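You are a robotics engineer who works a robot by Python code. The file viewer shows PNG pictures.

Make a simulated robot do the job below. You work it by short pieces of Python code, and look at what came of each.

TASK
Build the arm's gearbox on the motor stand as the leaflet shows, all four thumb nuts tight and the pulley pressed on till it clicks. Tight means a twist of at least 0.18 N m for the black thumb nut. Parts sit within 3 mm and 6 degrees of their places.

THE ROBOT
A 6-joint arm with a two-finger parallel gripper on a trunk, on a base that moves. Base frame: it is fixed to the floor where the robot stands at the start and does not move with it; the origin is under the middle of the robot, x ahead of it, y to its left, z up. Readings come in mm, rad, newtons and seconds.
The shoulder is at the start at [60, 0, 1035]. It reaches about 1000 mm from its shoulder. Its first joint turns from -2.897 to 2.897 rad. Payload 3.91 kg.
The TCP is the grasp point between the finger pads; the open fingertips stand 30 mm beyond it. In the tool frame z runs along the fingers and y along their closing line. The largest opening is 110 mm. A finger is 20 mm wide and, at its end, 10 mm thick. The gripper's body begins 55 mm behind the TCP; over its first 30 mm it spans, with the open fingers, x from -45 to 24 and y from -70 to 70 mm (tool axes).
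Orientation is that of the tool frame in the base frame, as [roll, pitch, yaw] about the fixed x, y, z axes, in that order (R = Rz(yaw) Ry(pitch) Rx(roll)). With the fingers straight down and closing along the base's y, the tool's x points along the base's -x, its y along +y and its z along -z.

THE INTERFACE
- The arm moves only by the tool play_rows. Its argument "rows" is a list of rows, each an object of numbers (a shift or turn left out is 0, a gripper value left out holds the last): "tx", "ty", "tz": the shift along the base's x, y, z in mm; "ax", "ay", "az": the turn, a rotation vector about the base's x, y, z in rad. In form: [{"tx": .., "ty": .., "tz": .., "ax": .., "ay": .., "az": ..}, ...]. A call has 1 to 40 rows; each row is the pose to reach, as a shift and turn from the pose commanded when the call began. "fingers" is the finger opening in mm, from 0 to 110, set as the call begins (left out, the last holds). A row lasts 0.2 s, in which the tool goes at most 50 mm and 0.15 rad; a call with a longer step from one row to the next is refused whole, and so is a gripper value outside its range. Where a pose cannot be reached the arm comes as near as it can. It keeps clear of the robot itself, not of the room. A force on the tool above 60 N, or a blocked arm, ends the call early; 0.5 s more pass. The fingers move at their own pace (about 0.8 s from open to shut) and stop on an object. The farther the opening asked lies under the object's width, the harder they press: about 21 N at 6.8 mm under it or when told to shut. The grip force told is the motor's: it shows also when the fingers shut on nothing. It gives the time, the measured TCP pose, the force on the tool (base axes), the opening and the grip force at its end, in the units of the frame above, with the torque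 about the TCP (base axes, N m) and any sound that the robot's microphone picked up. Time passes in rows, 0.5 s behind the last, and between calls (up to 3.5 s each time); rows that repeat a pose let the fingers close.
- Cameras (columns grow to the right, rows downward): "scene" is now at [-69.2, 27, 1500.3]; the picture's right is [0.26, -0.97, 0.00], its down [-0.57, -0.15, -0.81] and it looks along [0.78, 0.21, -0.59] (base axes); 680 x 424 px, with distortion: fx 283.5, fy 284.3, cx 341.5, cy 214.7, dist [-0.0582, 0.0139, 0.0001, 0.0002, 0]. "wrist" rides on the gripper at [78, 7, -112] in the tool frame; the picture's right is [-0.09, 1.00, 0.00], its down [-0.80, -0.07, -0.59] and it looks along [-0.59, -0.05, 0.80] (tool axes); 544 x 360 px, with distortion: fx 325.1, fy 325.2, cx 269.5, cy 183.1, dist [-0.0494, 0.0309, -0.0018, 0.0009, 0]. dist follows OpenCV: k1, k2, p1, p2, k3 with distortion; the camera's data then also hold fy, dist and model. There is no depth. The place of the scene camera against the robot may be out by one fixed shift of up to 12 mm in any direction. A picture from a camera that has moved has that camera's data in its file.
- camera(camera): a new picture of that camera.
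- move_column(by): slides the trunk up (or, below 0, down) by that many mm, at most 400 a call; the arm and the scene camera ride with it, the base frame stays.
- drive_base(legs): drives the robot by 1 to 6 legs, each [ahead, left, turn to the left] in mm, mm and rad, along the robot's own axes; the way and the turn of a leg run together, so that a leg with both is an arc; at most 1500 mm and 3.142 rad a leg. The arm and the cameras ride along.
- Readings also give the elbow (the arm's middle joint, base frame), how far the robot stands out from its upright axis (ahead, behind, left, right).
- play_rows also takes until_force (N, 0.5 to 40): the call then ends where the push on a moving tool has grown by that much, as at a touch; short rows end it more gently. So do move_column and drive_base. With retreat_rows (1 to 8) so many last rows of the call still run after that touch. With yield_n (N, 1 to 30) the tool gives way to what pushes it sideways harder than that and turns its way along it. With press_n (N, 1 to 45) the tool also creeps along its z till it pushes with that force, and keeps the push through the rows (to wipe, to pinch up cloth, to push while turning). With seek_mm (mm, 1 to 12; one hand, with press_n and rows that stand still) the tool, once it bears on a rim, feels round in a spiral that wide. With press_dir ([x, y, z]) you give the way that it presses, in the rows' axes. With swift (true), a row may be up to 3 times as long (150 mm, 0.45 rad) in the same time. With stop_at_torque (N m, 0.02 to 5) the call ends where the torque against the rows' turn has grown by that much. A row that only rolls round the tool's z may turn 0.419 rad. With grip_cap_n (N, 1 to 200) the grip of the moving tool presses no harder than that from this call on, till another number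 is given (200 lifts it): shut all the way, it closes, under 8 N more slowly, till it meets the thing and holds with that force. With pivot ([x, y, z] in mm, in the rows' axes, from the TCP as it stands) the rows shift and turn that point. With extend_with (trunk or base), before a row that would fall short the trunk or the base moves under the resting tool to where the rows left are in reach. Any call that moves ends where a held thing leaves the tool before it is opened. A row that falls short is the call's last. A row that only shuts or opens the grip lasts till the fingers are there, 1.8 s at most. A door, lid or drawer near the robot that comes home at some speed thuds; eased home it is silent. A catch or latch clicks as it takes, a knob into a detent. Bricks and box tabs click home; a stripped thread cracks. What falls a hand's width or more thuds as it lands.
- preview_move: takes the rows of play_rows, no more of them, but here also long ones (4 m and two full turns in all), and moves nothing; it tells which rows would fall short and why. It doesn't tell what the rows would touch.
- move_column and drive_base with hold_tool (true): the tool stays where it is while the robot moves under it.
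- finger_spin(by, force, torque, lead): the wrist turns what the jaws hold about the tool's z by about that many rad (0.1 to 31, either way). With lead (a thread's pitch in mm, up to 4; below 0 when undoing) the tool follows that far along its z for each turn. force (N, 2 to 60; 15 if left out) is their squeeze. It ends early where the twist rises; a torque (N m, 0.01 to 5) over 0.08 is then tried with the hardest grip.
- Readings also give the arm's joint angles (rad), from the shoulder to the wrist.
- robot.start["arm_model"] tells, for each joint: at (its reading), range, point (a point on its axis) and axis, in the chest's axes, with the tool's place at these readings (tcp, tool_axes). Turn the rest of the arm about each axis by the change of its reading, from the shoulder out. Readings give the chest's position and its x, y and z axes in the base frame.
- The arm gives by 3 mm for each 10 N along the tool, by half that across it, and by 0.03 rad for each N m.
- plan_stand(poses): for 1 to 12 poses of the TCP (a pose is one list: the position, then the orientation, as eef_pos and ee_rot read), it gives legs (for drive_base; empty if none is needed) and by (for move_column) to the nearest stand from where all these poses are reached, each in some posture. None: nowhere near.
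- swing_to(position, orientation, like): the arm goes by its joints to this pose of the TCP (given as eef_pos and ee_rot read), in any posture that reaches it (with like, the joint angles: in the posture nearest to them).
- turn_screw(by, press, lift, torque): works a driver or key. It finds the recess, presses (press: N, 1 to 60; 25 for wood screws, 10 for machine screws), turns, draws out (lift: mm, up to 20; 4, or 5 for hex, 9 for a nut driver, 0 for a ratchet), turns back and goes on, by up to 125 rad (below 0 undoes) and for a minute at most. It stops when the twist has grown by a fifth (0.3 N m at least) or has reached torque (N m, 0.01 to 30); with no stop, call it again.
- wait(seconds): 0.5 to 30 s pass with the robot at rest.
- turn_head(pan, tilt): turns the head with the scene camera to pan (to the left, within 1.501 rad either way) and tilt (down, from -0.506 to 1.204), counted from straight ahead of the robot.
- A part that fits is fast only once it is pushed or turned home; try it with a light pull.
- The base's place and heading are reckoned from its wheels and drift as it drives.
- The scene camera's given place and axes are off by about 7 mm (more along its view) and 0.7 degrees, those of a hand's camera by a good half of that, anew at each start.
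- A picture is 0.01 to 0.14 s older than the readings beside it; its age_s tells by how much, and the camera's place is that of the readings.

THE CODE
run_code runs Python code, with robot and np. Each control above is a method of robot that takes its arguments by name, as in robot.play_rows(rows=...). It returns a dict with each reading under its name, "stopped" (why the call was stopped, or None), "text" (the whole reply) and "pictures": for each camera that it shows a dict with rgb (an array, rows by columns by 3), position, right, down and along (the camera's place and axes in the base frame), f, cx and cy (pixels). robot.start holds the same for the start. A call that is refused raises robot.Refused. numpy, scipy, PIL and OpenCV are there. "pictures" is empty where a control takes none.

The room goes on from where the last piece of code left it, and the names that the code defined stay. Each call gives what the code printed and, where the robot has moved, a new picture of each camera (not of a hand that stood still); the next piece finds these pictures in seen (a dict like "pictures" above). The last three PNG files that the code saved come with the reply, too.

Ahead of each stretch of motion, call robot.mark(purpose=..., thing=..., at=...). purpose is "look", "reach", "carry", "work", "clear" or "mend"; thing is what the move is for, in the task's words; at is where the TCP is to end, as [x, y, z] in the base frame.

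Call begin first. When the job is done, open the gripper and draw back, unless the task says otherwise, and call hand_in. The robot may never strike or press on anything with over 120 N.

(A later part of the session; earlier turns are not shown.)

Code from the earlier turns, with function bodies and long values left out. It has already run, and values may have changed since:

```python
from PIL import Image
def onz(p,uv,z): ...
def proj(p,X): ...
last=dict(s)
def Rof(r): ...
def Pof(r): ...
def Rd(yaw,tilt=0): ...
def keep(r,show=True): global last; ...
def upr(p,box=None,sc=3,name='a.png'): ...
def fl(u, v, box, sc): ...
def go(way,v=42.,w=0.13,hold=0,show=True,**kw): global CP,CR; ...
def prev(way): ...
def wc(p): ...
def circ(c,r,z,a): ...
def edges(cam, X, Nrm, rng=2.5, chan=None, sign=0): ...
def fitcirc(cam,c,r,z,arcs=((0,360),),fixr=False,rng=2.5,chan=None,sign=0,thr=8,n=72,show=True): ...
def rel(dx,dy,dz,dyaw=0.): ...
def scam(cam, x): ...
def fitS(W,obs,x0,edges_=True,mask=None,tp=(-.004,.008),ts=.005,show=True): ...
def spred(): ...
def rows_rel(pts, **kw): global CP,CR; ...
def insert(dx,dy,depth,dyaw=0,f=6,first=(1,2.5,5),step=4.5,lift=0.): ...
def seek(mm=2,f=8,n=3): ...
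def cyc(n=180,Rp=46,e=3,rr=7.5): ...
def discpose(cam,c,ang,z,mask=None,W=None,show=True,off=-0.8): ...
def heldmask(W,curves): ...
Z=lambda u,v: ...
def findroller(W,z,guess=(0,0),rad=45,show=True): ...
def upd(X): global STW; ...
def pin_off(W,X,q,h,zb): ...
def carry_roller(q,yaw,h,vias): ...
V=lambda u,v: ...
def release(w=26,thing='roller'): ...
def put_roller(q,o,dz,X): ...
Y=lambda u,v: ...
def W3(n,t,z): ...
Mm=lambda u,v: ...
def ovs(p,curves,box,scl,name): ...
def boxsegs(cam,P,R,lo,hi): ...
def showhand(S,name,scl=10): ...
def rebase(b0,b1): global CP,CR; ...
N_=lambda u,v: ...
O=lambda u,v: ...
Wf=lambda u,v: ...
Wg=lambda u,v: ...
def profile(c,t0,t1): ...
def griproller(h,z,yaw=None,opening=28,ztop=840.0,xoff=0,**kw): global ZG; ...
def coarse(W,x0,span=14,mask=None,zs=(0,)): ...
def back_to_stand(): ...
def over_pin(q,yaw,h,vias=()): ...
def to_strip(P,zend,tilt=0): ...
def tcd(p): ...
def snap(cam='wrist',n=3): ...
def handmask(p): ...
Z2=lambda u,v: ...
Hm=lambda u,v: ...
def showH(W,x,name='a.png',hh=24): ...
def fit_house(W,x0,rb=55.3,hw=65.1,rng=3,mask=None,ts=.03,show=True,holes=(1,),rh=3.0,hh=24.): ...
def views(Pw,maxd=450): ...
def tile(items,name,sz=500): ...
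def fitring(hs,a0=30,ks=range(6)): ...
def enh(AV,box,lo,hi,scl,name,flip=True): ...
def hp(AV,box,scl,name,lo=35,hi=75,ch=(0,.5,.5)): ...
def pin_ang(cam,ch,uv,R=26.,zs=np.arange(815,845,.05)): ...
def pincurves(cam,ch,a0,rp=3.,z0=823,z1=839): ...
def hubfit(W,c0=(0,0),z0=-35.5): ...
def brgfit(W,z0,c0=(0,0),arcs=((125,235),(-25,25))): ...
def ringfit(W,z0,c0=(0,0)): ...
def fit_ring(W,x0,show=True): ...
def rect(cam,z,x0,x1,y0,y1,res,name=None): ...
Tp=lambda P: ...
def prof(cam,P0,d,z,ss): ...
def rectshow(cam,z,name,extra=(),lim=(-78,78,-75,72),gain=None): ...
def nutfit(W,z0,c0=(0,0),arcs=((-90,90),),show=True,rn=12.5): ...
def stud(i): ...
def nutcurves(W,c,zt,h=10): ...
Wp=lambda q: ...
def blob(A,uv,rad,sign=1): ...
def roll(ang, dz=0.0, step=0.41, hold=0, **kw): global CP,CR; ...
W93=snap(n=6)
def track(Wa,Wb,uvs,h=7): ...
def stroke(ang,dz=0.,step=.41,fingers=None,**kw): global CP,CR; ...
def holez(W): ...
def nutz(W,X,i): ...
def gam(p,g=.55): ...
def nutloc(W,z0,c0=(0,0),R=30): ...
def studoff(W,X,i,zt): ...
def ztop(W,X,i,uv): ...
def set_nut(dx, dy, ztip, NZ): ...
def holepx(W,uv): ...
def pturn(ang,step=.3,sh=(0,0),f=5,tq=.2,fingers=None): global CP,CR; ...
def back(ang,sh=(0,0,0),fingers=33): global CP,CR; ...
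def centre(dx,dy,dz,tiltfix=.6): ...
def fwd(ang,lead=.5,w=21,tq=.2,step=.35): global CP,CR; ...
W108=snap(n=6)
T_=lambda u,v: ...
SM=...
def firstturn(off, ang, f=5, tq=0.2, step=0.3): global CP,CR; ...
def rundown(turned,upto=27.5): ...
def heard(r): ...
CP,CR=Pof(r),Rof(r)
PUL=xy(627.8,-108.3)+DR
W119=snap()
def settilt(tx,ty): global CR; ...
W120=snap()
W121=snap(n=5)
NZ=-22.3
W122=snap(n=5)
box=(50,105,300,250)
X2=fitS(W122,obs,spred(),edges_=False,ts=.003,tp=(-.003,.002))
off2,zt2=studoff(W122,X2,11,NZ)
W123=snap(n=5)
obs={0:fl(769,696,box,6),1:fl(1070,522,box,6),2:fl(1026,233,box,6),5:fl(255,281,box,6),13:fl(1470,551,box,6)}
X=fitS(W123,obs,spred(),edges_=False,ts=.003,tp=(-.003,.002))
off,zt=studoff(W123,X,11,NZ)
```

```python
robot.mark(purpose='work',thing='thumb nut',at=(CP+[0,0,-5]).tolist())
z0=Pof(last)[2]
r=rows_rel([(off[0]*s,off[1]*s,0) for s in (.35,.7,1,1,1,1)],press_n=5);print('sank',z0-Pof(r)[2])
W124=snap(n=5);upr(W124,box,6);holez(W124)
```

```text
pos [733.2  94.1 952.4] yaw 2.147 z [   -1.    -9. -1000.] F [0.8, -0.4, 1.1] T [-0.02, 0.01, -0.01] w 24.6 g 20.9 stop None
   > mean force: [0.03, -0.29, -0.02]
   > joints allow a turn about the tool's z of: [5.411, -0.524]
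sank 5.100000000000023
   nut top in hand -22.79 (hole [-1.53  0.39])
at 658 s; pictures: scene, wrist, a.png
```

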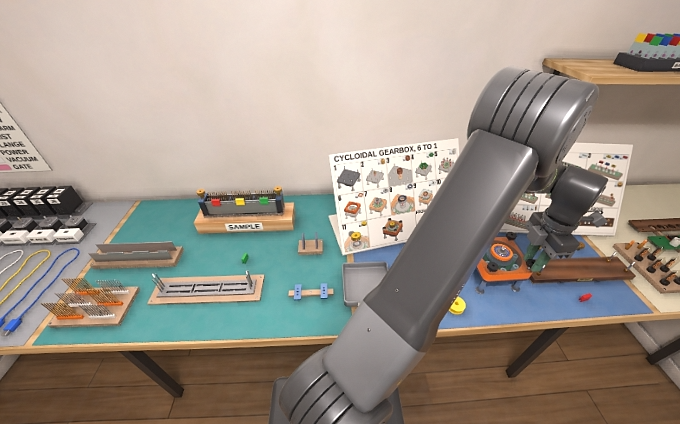

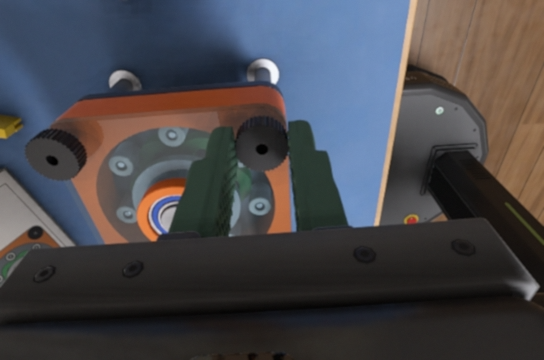

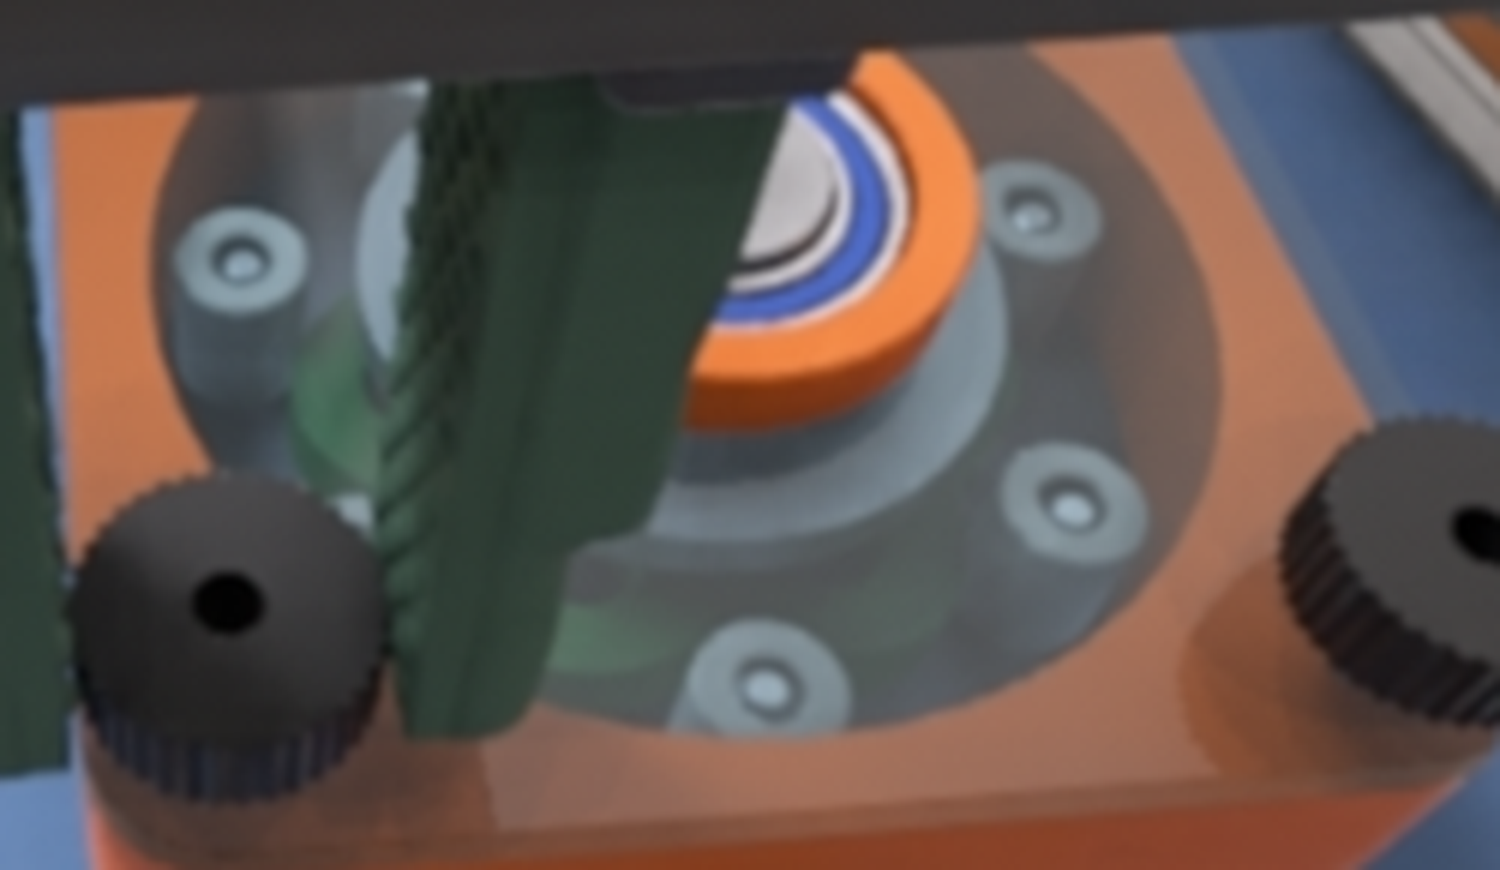

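```python
obs={0:fl(767,688,box,6),1:fl(1073,509,box,6),2:fl(1031,215,box,6),5:fl(241,264,box,6),13:fl(1482,534,box,6)}
X=fitS(W124,obs,spred(),edges_=False,ts=.003,tp=(-.003,.002));off,zt=studoff(W124,X,11,-22.6)
nutz(W124,X,11);print(last['joint angles'])
```

```text
stand [ 50.72 -52.92 -54.45] mrad [-3157.7    -5.8     0.1] pts [ 0.   0.1  0.3 -0.1  0.2 -0.4 -0.1  0.1 -0.5  0.1] edges 0
nut [-0.01  0.19] stud tip [ -0.43   0.04 -32.65] offset [-0.42 -0.15]
nut top at 32.85, miss 0.14
[0.908, 0.843, 0.0, 1.171, -0.009, 1.126, -2.501]
at 658 s; pictures: none, as the robot has not moved
```

```python
robot.mark(purpose='work',thing='thumb nut',at=(CP+[0,0,-2.5]).tolist())
o2,turned=firstturn(np.array([-.2,0.]),2.8-last['joint angles'][-1])
if last['stopped'] is None:
    back(last['joint angles'][-1]+2.7,(o2[0],o2[1],1.3))
W125=snap(n=5);upr(W125,box,6);holez(W125)
```

```text
first 5.29 pos [733.7  94.8 952.6] F [-1.3, 1.3, 4.5] T [0.04, 0.05, 0.04] w 24.5 t 662.0 None []
pos [733.8  93.9 950.5] yaw 2.339 z [    1.    -0. -1000.] F [0.0, -0.2, 0.4] w 32.6 j7 -2.698 t 666.7 None
   nut top in hand -20.42 (hole [-0.15  0.39])
at 667 s; pictures: scene, wrist, a.png
```

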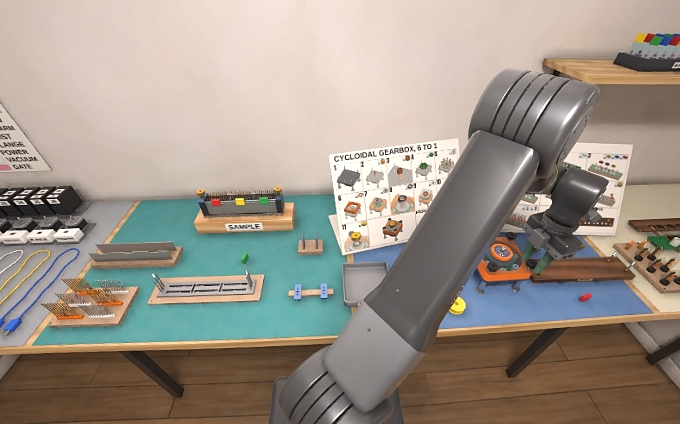

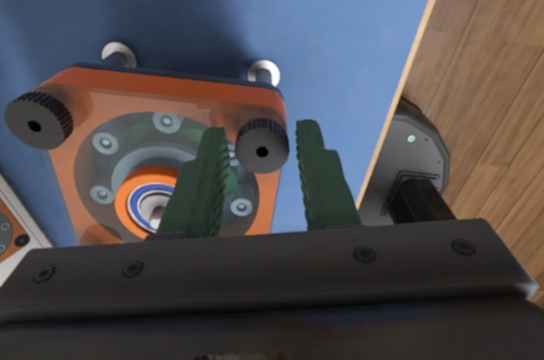

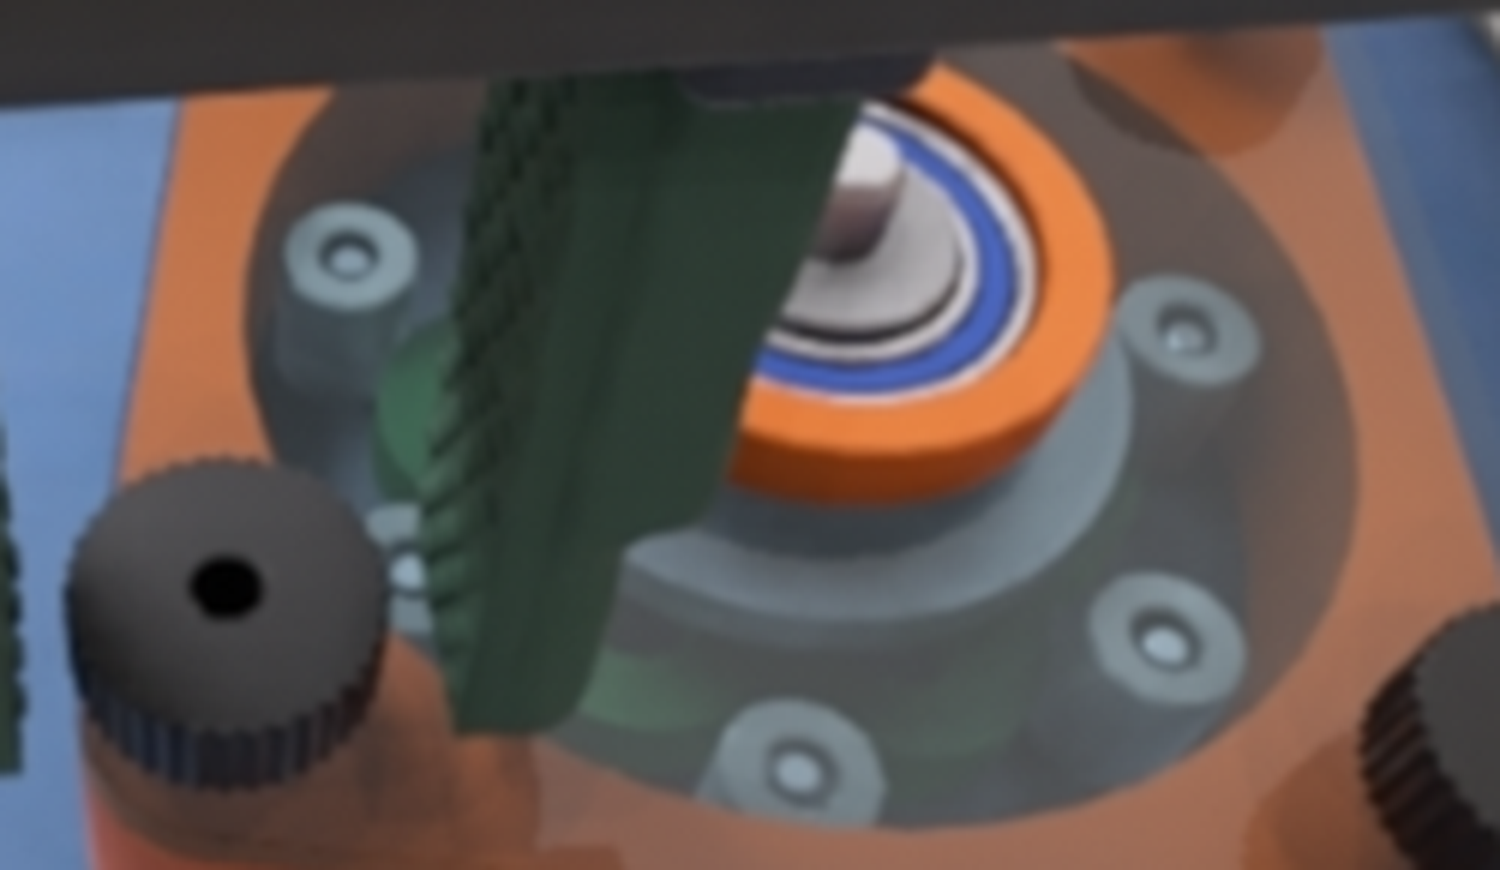

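```python
turned=rundown(turned,upto=24.5)
W126=snap(n=5);upr(W126,box,6);holez(W126)
```

```text
fwd 5.51 pos [732.8  94.3 950.4] F [3.2, -2.5, 0.7] T [-0.04, -0.06, 0.0] w 25.2 12.1 t 671.0 None []
pos [733.4  94.7 951. ] yaw 2.351 z [   -0.    -6. -1000.] F [-0.3, -0.6, -0.2] w 33.2 j7 -2.709 t 675.3 None
   nut top in hand -22.71 (hole [-1.48 -0.08])
fwd 5.51 pos [732.7  94.  951.8] F [0.3, -3.9, 1.7] T [0.01, -0.09, 0.03] w 24.7 11.7 t 679.6 None []
pos [732.5  94.3 952. ] yaw 2.347 z [    2.    -1. -1000.] F [0.2, 0.3, -0.7] w 32.9 j7 -2.707 t 683.9 None
   nut top in hand -21.82 (hole [-0.97  0.12])
fwd 5.51 pos [733.   94.3 948.7] F [2.4, -2.9, -0.4] T [0.05, -0.02, 0.03] w 25.4 12.1 t 688.0 None []
pos [733.3  95.5 949.6] yaw 2.342 z [   -2.    -5. -1000.] F [0.3, -0.5, 0.1] w 33.1 j7 -2.697 t 692.0 None
   nut top in hand -21.86 (hole [-0.99  0.78])
fwd 2.67 pos [734.4  93.5 949.6] F [3.2, -1.7, 0.1] T [-0.01, 0.01, 0.05] w 24.9 9.8 t 694.8 None []
pos [732.   94.8 949. ] yaw 2.340 z [   -2.    -5. -1000.] F [0.2, -0.1, 0.5] w 33.0 j7 -2.697 t 697.3 None
   nut top in hand -22.66 (hole [-1.46  0.28])
turned 24.496000000000002
   nut top in hand -22.66 (hole [-1.46  0.28])
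at 697 s; pictures: scene, wrist, a.png
```

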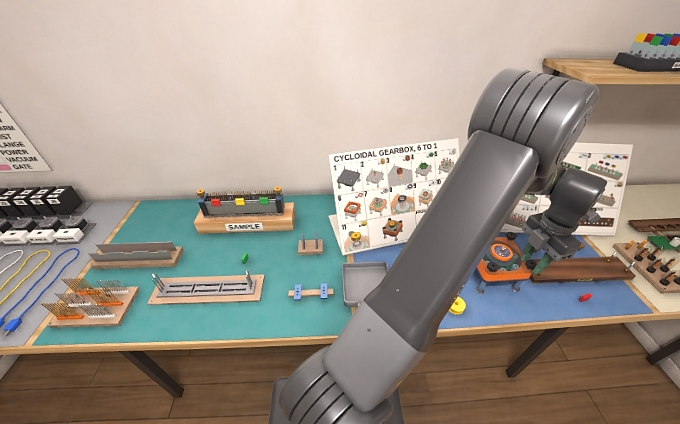

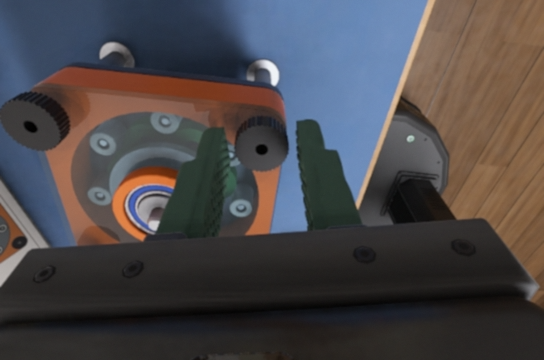

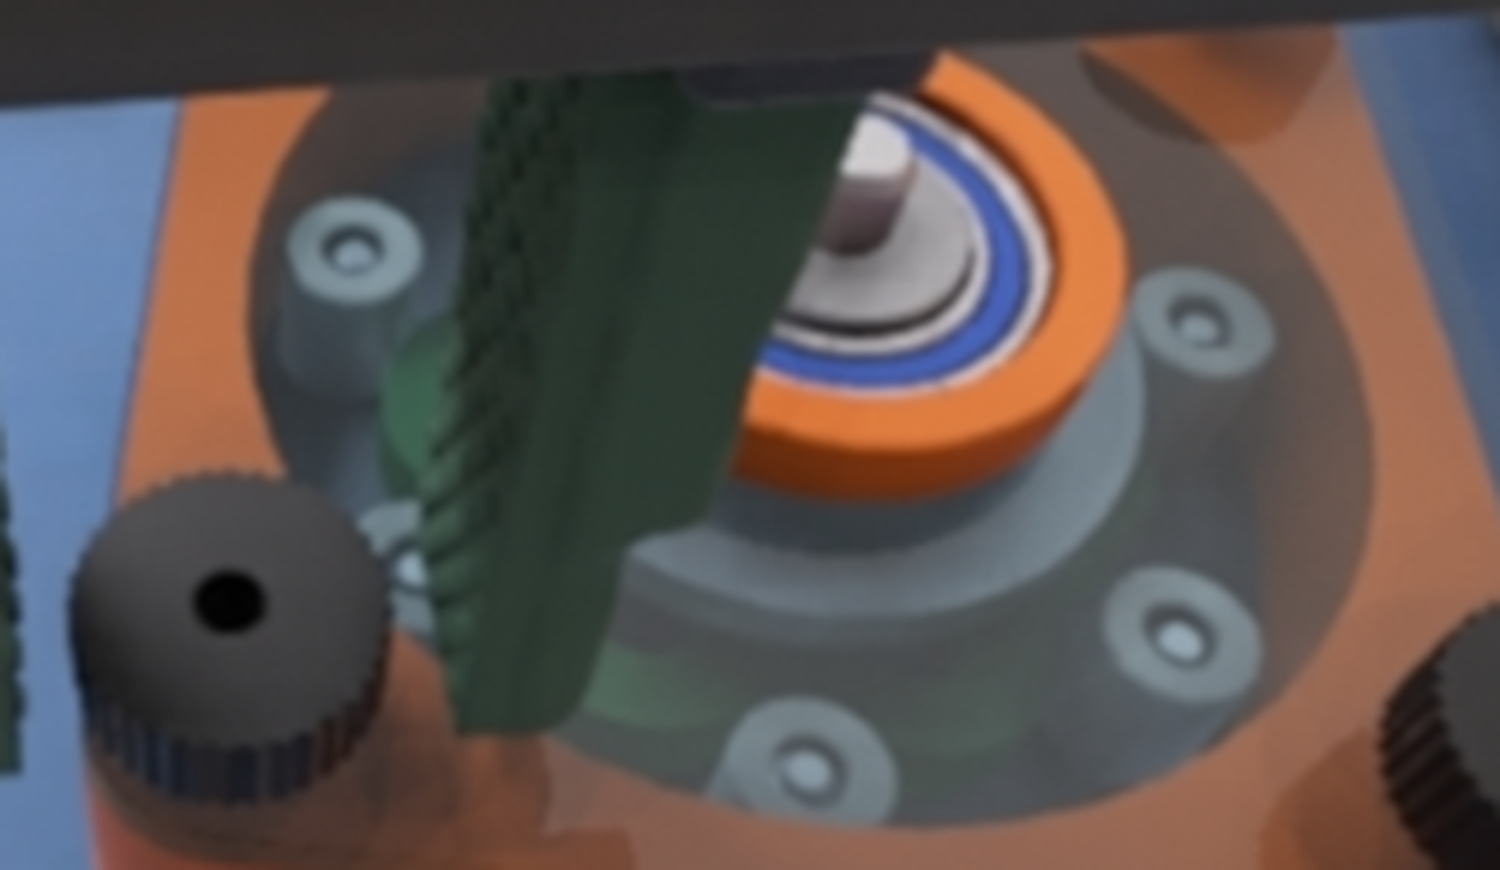

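```python
obs={0:fl(804,769,box,6),1:fl(1180,641,box,6),2:fl(1200,327,box,6),5:fl(351,254,box,6)}
X=fitS(W126,obs,spred(),edges_=False,ts=.003,tp=(-.003,.002));nutz(W126,X,11)
r=robot.finger_spin(by=12,force=21,torque=0.24,lead=0.8);keep(r);CP,CR=Pof(r),Rof(r);print(r['joint angles'])
W127=snap(n=5);upr(W127,None,2.5)
```

```text
stand [ 38.86 -61.31 -49.63] mrad [-3353.5    -6.6     2.5] pts [-0.3 -0.1  0.  -0.   0.2 -0.1  0.   0.4] edges 0
nut top at 29.20, miss 0.44
pos [735.   93.8 947.6] yaw -0.943 z [   -2.   -13. -1000.] F [-1.7, 0.2, -0.1] T [0.0, 0.0, 0.08] w 38.8 g 0.0 stop the twist at the wrist rose to the torque asked for
   > mean force: [0.42, 0.44, -0.24]
   > fingers rolled: 10.489
   > strokes: 5
   > stopped: the twist at the wrist rose to the torque asked for
[0.906, 0.848, 0.0, 1.176, -0.016, 1.11, 0.593]
at 735 s; pictures: scene, wrist, a.png
```

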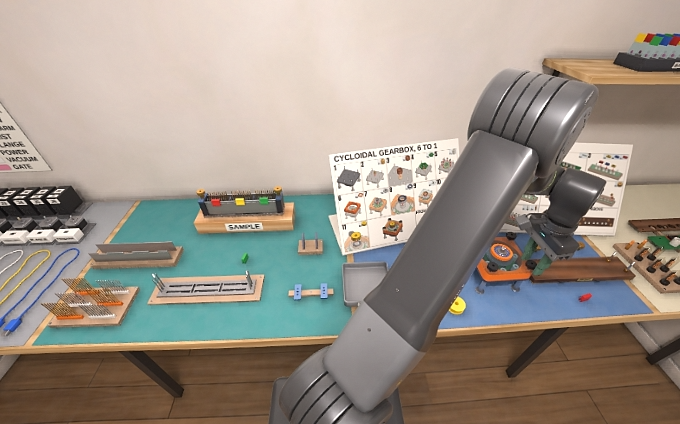

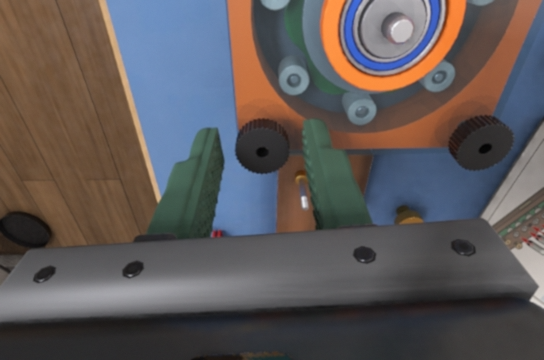

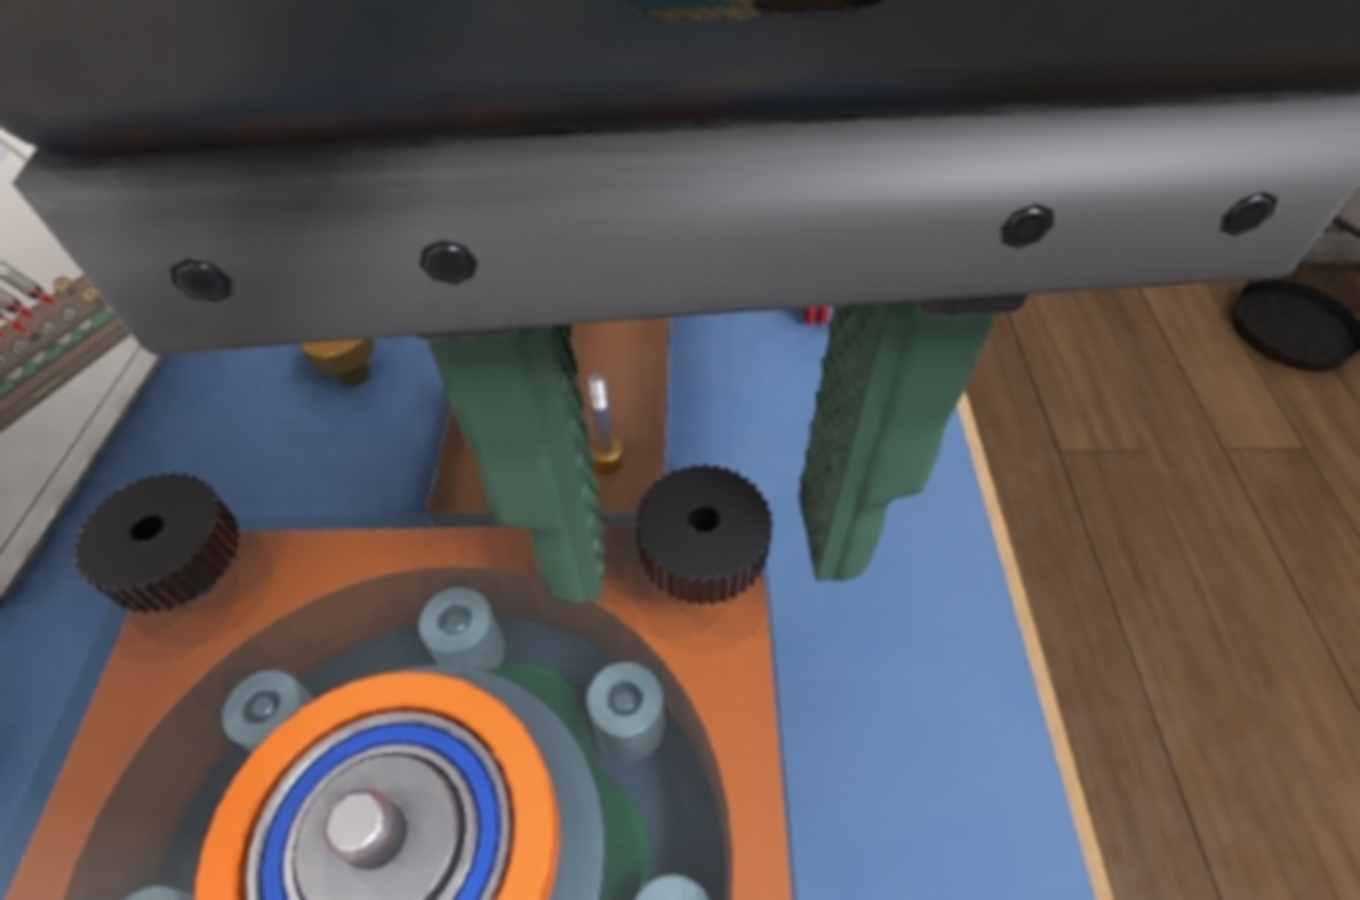

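```python
bx=(0,0,544,360)
c=scam(tcd(W127),np.r_[spred(),-.003,.002]);uv=proj(c,SM)
for i,p in enumerate(uv): print(i,np.round(p,1),'upr px',np.round((np.array([544,360])-p-.5)*2.5))
box=(230,0,520,180);upr(W127,box,5.5,'a.png');upr(W127,(365,0,435,60),16,'b.png')
print(PUL)
ims=[]
for W in (W119,W120,W121,W108,W93):
    u,v=proj(wc(W),np.r_[PUL[:2],840]);print(u,v)
```

```text
0 [356.1 109.2] upr px [469. 626.]
1 [433.1  75.1] upr px [276. 711.]
2 [479.3 -17.2] upr px [161. 942.]
3 [ 443.5 -117. ] upr px [ 250. 1191.]
4 [ 333.6 -112.4] upr px [ 525. 1180.]
5 [268.  -12.2] upr px [689. 929.]
6 [287.9  77.9] upr px [639. 704.]
7 [376.2  16.2] upr px [418. 858.]
8 [471.5 137.7] upr px [180. 555.]
9 [ 622.7 -207.6] upr px [-198. 1418.]
10 [ 240.3 -170.7] upr px [ 758. 1326.]
11 [256.3 142.3] upr px [718. 543.]
12 [393.7  27.8] upr px [374. 829.]
13 [480.1 145.9] upr px [159. 534.]
14 [ 657.  -226.3] upr px [-284. 1464.]
15 [ 238.4 -179.7] upr px [ 763. 1348.]
16 [255.9 150.8] upr px [719. 522.]
[594.86 231.26]
83.09141797631318 47.086498004490636
49.06591451561155 64.04559415189841
55.29591700998051 67.28368241350229
173.45263215494836 155.30042429907547
401.31077585780235 207.8984893246347
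at 735 s; pictures: a.png, b.png
```

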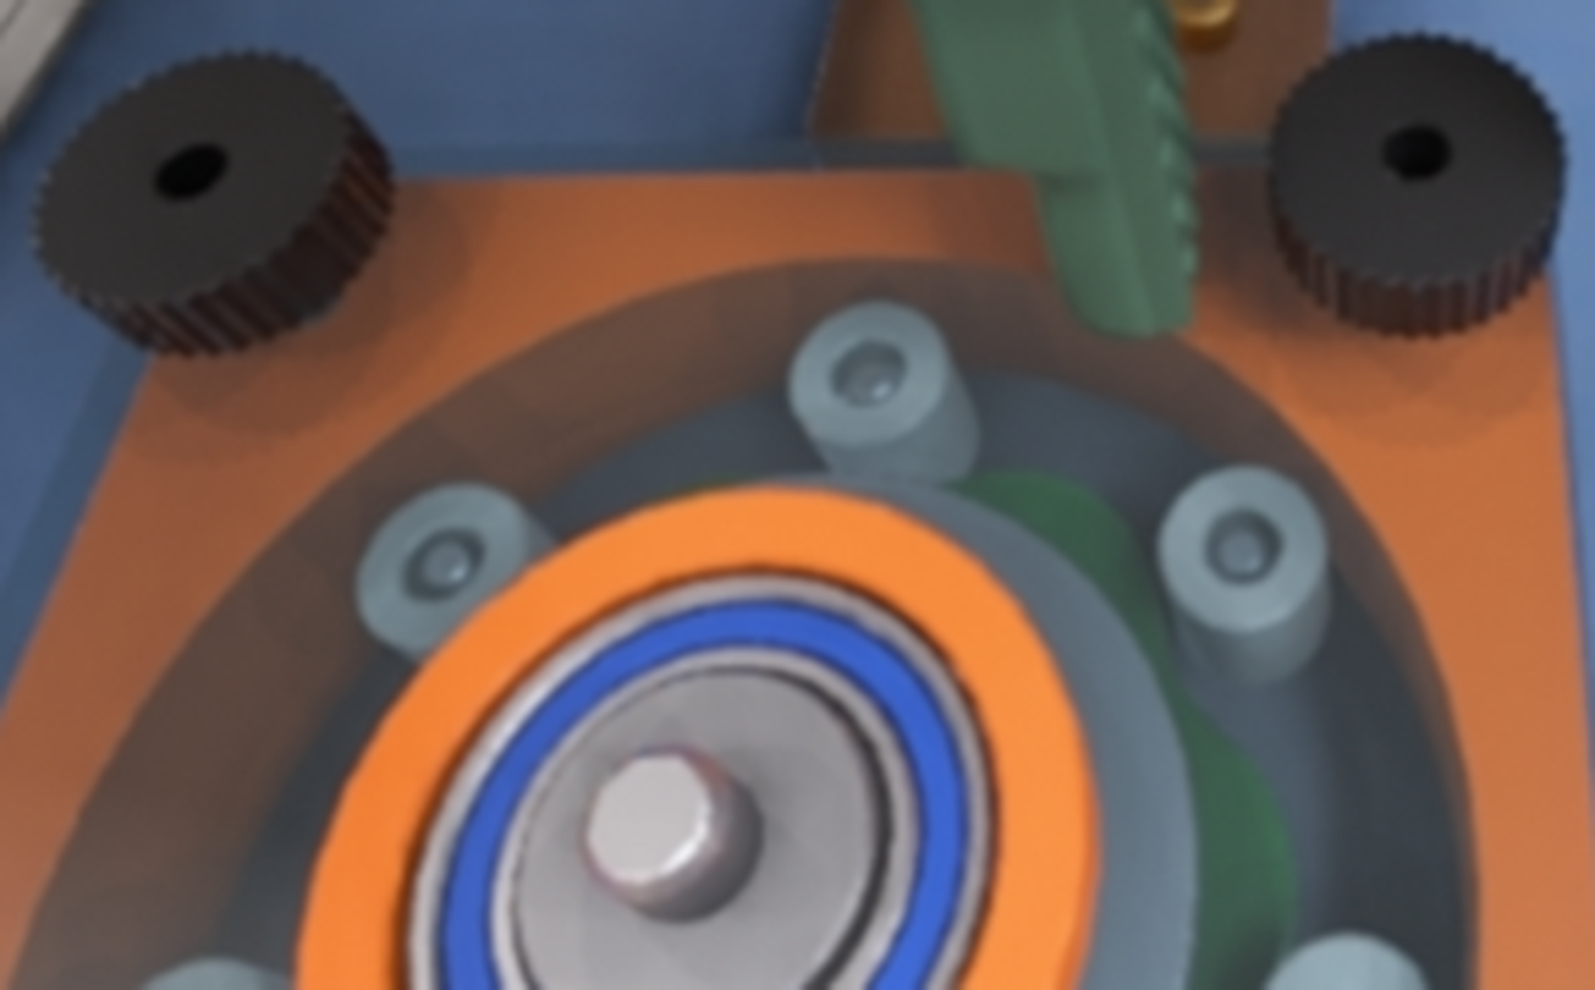

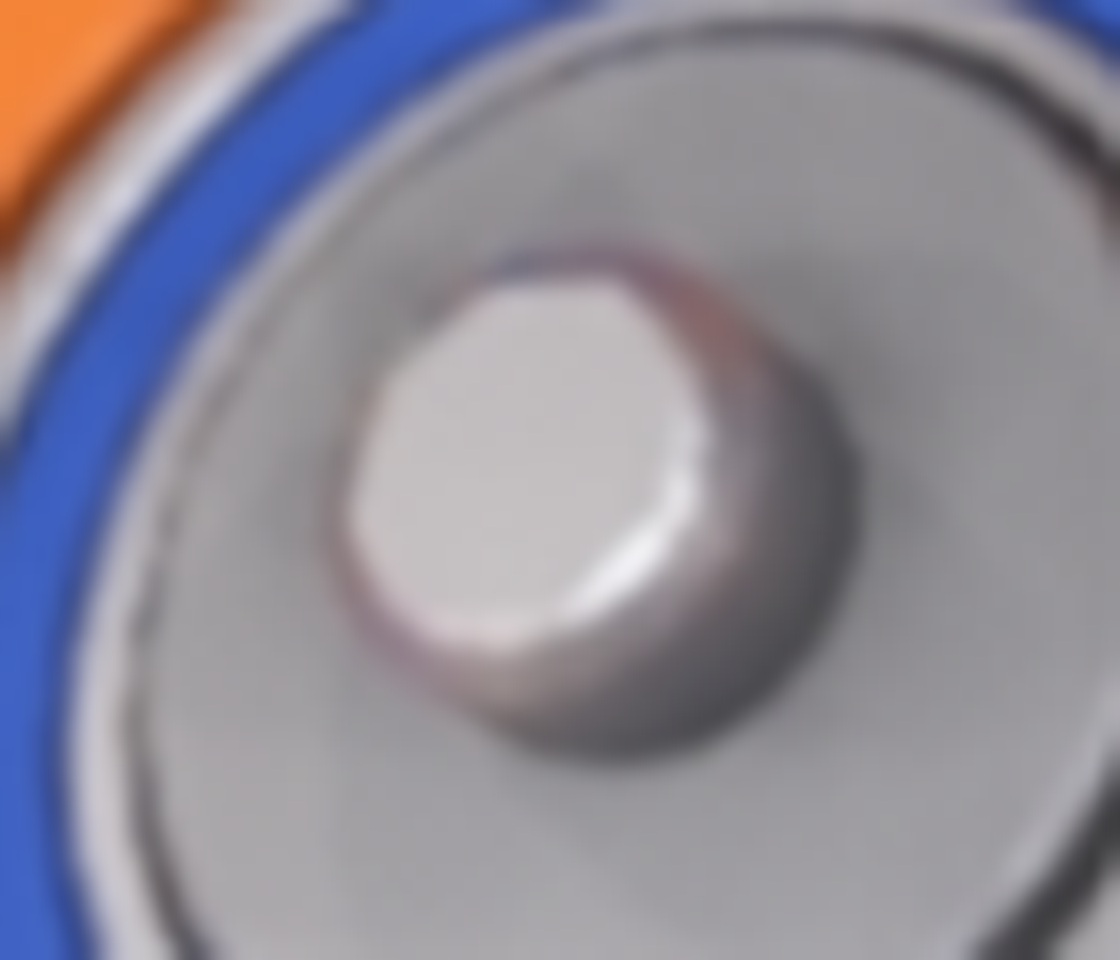

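```python
obs={0:fl(870,378,box,5.5),1:fl(448,566,box,5.5),6:fl(1242,552,box,5.5),12:fl(652,815,box,5.5)}
X=fitS(W127,obs,spred(),edges_=False,ts=.004,tp=(-.003,.002))
ztop(W127,X,8,fl(191,172,box,5.5));ztop(W127,X,11,fl(1417,152,box,5.5))
tiles=[]
for W in (W119,W120,W121,W108,W93):
    u,v=proj(wc(W),np.r_[PUL[:2],835]);b=(int(u)-60,int(v)-55,int(u)+60,int(v)+55)
    tiles.append(Image.fromarray(W['rgb']).crop(b).resize((540,495),Image.LANCZOS).rotate(180))
im=Image.new('RGB',(1620,990))
for i,t in enumerate(tiles): im.paste(t,((i%3)*540,(i//3)*495))
im.save('a.png')
```

```text
stand [-48.56  55.89 -49.63] mrad [-66.7  -2.5   6.8] pts [-0.1 -0.2  0.   0.2  0.1  0.4 -0.  -0.2] edges 0
top at 30.35, miss 0.22
top at 29.70, miss 0.23
at 735 s; pictures: a.png
```

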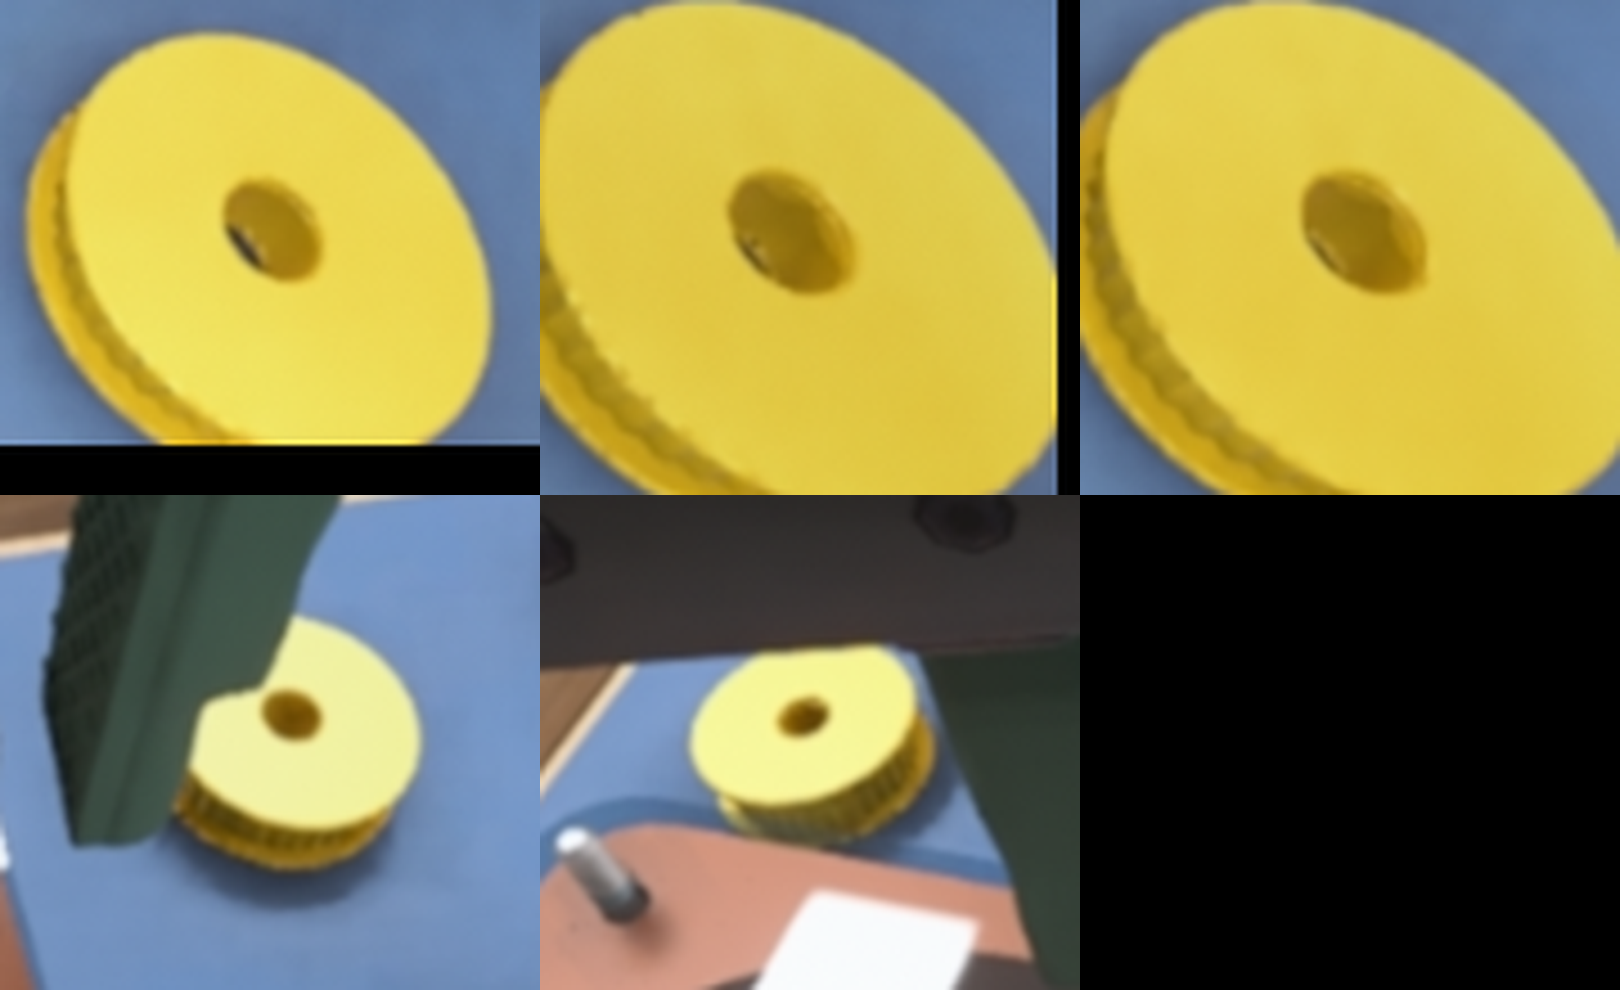

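```python
yw=-0.7
robot.mark(purpose='clear',thing='thumb nut',at=(CP+[0,0,32]).tolist())
Ph=np.r_[PUL[:2],895]
way=[(CP+[0,0,30],Rd(-.94)),(W3(655,-220,992),Rd(-.85)),(W3(632,-128,968),Rd(-.73)),(Ph,Rd(yw))]
prev(way)
robot.mark(purpose='reach',thing='pulley',at=np.r_[PUL[:2],858].tolist())
r=go(way,fingers=62)
print(r['joint angles'])
W128=snap(n=5);upr(W128,None,2.5)
```

```text
every row is in reach
pos [594.1 232.5 894.9] yaw -0.702 z [    6.    -4. -1000.] F [-0.6, 0.2, 0.2] T [0.02, 0.01, 0.02] w 61.6 g 0.1 stop None
   > joints allow a turn about the tool's z of: [2.443, -3.491]
   meas-cmd [-0.76  1.24 -0.1 ] [-4. -6. -2.]
[0.716, 0.639, 0.0, 1.81, -0.005, 0.688, 0.541]
at 738 s; pictures: scene, wrist, a.png
```

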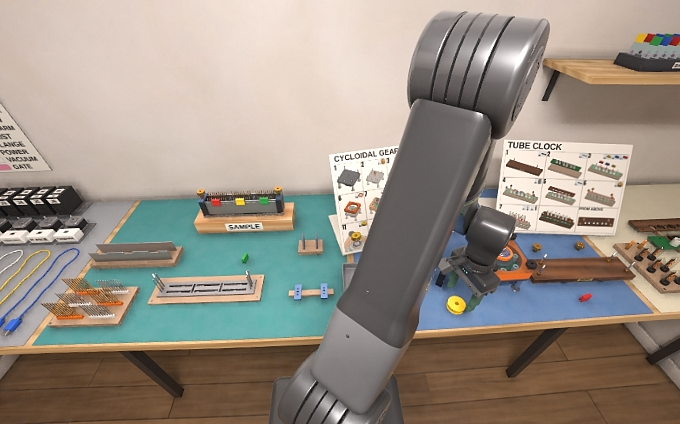

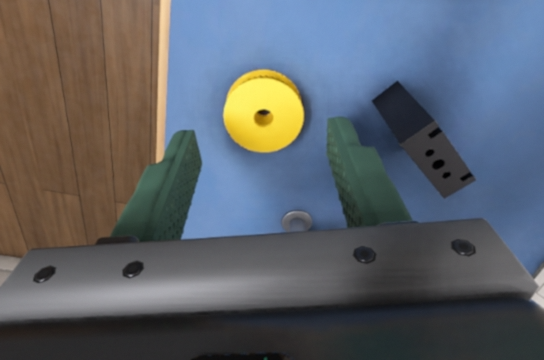

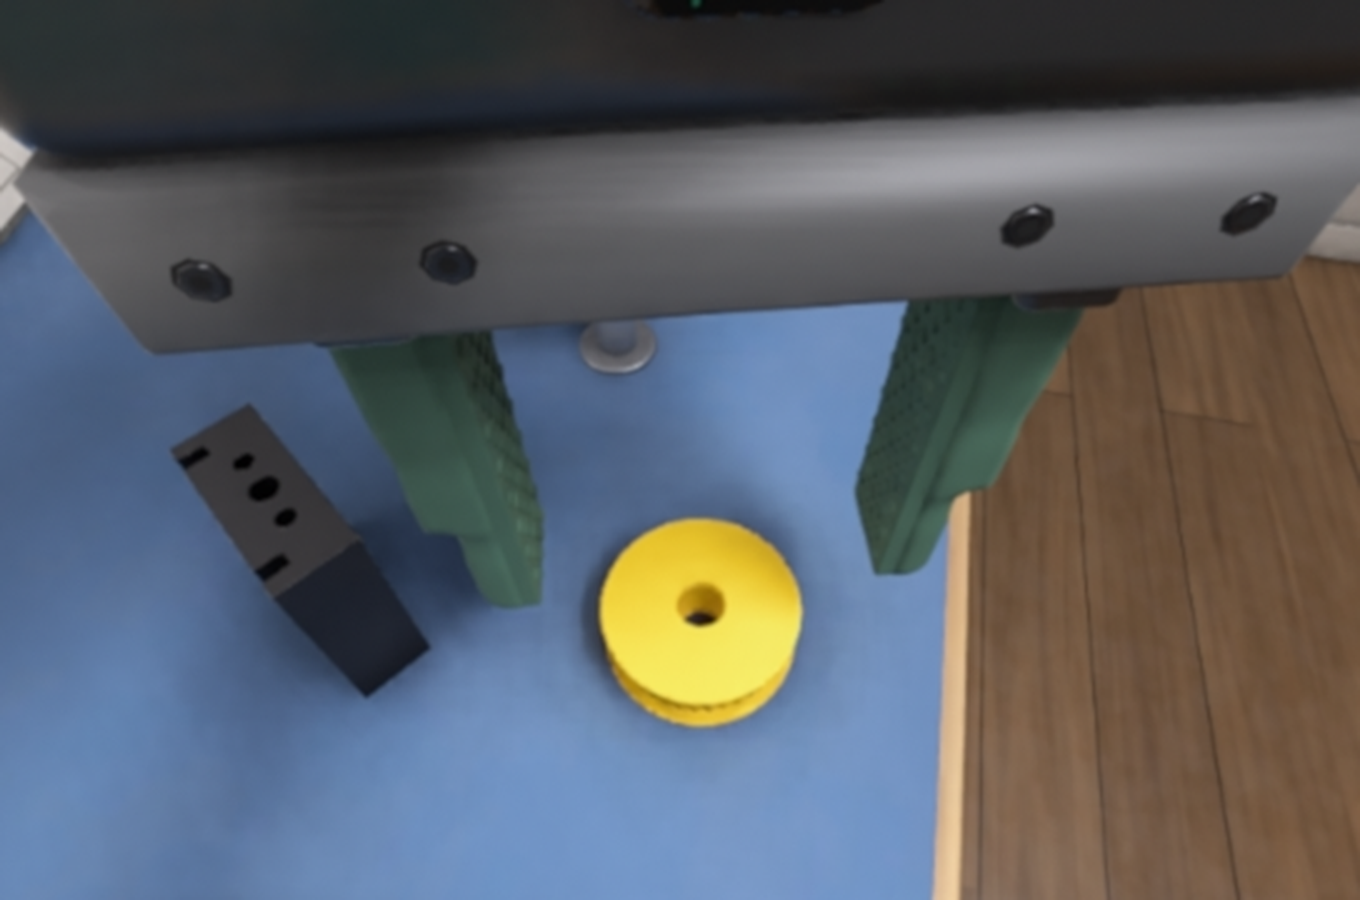

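```python
k=tcd(W128)
for z in (-53,-55,-57,-59):
    c0=onz(k,(263.5,117.5),z)
    c,r_,_=fitcirc(k,c0,22.8,z,arcs=((-100,100),),chan=(1,1,-2),sign=-1,rng=4)
    fitcirc(k,c0,5.3,z,chan=(1,1,1),sign=1,rng=2)
upr(W128,(213,60,313,160),11)
```

```text
circ c [-1.93  0.87] r 21.79 z -53.0 n 40/40 rms 0.04
circ c [-1.67  0.7 ] r 5.07 z -53.0 n 72/72 rms 0.18
circ c [-1.    0.76] r 22.05 z -55.0 n 40/40 rms 0.04
circ c [-0.74  0.58] r 5.13 z -55.0 n 72/72 rms 0.19
circ c [-0.07  0.64] r 22.32 z -57.0 n 40/40 rms 0.04
circ c [0.19 0.46] r 5.19 z -57.0 n 72/72 rms 0.19
circ c [0.85 0.52] r 22.59 z -59.0 n 40/40 rms 0.04
circ c [1.12 0.34] r 5.25 z -59.0 n 72/72 rms 0.19
at 738 s; pictures: a.png
```

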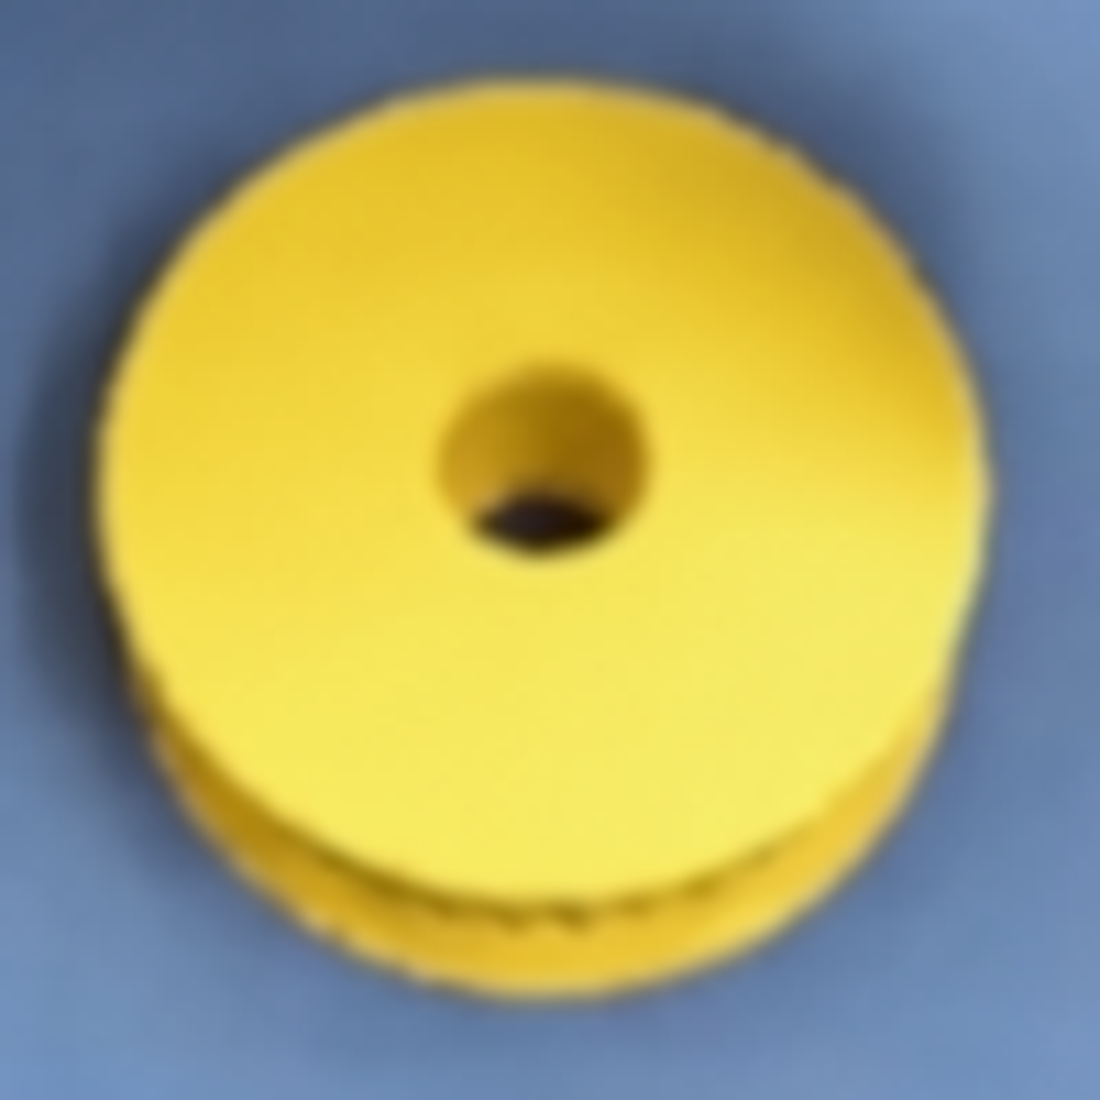

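```python
for zt_ in (-55,-57):
    c,r_,_=fitcirc(k,(-1,.7),22.,zt_,arcs=((-100,100),),chan=(1,1,-2),sign=-1,rng=4)
    a=np.radians(np.arange(130,231,5))
    for zb in np.arange(-66,-75,-1.):
        e,nn,m=edges(k,circ(c,r_,zb,a),np.c_[np.cos(a),np.sin(a),0*a],4,(1,1,-2),-1)
        print(zb, np.round(np.median(np.linalg.norm(onz(k,e,zb)[:,:2]-c,axis=1))-r_,2),end=' | ')
    print()
# triangulate the hole from W121/W120 and now
for W in (W119,W120,W121):
    kk=wc(W);c,r_,_=fitcirc(kk,PUL,5.2,840,chan=(1,1,1),sign=1,rng=4)
kk=wc(W128);c,r_,_=fitcirc(kk,PUL,5.2,840,chan=(1,1,1),sign=1,rng=4)
for z in (837,840,843):
    for W in (W119,W120,W121,W128): fitcirc(wc(W),PUL,5.2,z,chan=(1,1,1),sign=1,rng=6)
```

```text
circ c [-1.    0.76] r 22.05 z -55.0 n 40/40 rms 0.04
-66.0 0.6 | -67.0 0.33 | -68.0 0.12 | -69.0 -0.14 | -70.0 -0.43 | -71.0 -0.72 | -72.0 -1.01 | -73.0 -1.28 | -74.0 -1.56 | 
circ c [-0.07  0.64] r 22.32 z -57.0 n 40/40 rms 0.04
-66.0 1.16 | -67.0 0.93 | -68.0 0.64 | -69.0 0.37 | -70.0 0.16 | -71.0 -0.09 | -72.0 -0.39 | -73.0 -0.67 | -74.0 -0.97 | 
circ c [593.79 231.99] r 5.24 z 840.0 n 71/72 rms 0.17
circ c [591.08 232.53] r 5.19 z 840.0 n 46/72 rms 0.09
circ c [593.69 231.26] r 5.24 z 840.0 n 72/72 rms 0.12
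circ c [593.63 232.15] r 5.14 z 840.0 n 72/72 rms 0.18
circ c [595.59 232.02] r 5.34 z 837.0 n 71/72 rms 0.17
circ c [593.14 232.52] r 5.32 z 837.0 n 72/72 rms 0.08
circ c [595.81 231.27] r 5.37 z 837.0 n 72/72 rms 0.12
circ c [594.6  231.09] r 5.24 z 837.0 n 72/72 rms 0.19
circ c [593.79 231.99] r 5.24 z 840.0 n 71/72 rms 0.17
circ c [591.06 232.52] r 5.20 z 840.0 n 72/72 rms 0.08
circ c [593.69 231.26] r 5.24 z 840.0 n 72/72 rms 0.12
circ c [593.63 232.15] r 5.14 z 840.0 n 72/72 rms 0.18
circ c [591.99 231.95] r 5.15 z 843.0 n 71/72 rms 0.16
circ c [588.97 232.52] r 5.08 z 843.0 n 72/72 rms 0.08
circ c [591.58 231.26] r 5.12 z 843.0 n 72/72 rms 0.11
circ c [592.66 233.21] r 5.05 z 843.0 n 72/72 rms 0.18
at 738 s; pictures: none, as the robot has not moved
```

```python
r=go([rel(.5,.5,-38)],v=25,fingers=56)
W129=snap(n=5);upr(W129,None,2.5)
k=tcd(W129)
for z in (-19,-20.5,-22):
    c,r_,_=fitcirc(k,(0,0),22.5,z,arcs=((-55,55),(130,230)),chan=(1,1,-2),sign=-1,rng=3)
    fitcirc(k,c,5.25,z,chan=(1,1,1),sign=1,rng=3)
```

```text
pos [594.9 233.3 857.5] yaw -0.702 z [    3.    -4. -1000.] F [-1.2, 0.2, -0.3] T [0.01, -0.01, -0.01] w 55.5 g 0.1 stop None
   > joints allow a turn about the tool's z of: [2.443, -3.491]
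   meas-cmd [-0.66  1.98  0.5 ] [-4. -3. -2.]
circ c [-2.09  0.77] r 21.75 z -19.0 n 33/42 rms 0.13
circ c [-1.92  0.76] r 5.14 z -19.0 n 68/72 rms 0.19
circ c [-1.2   0.65] r 21.99 z -20.5 n 33/42 rms 0.12
circ c [-1.05  0.65] r 5.20 z -20.5 n 68/72 rms 0.19
circ c [-0.32  0.54] r 22.24 z -22.0 n 33/42 rms 0.13
circ c [-0.17  0.53] r 5.26 z -22.0 n 68/72 rms 0.20
at 739 s; pictures: scene, wrist, a.png
```

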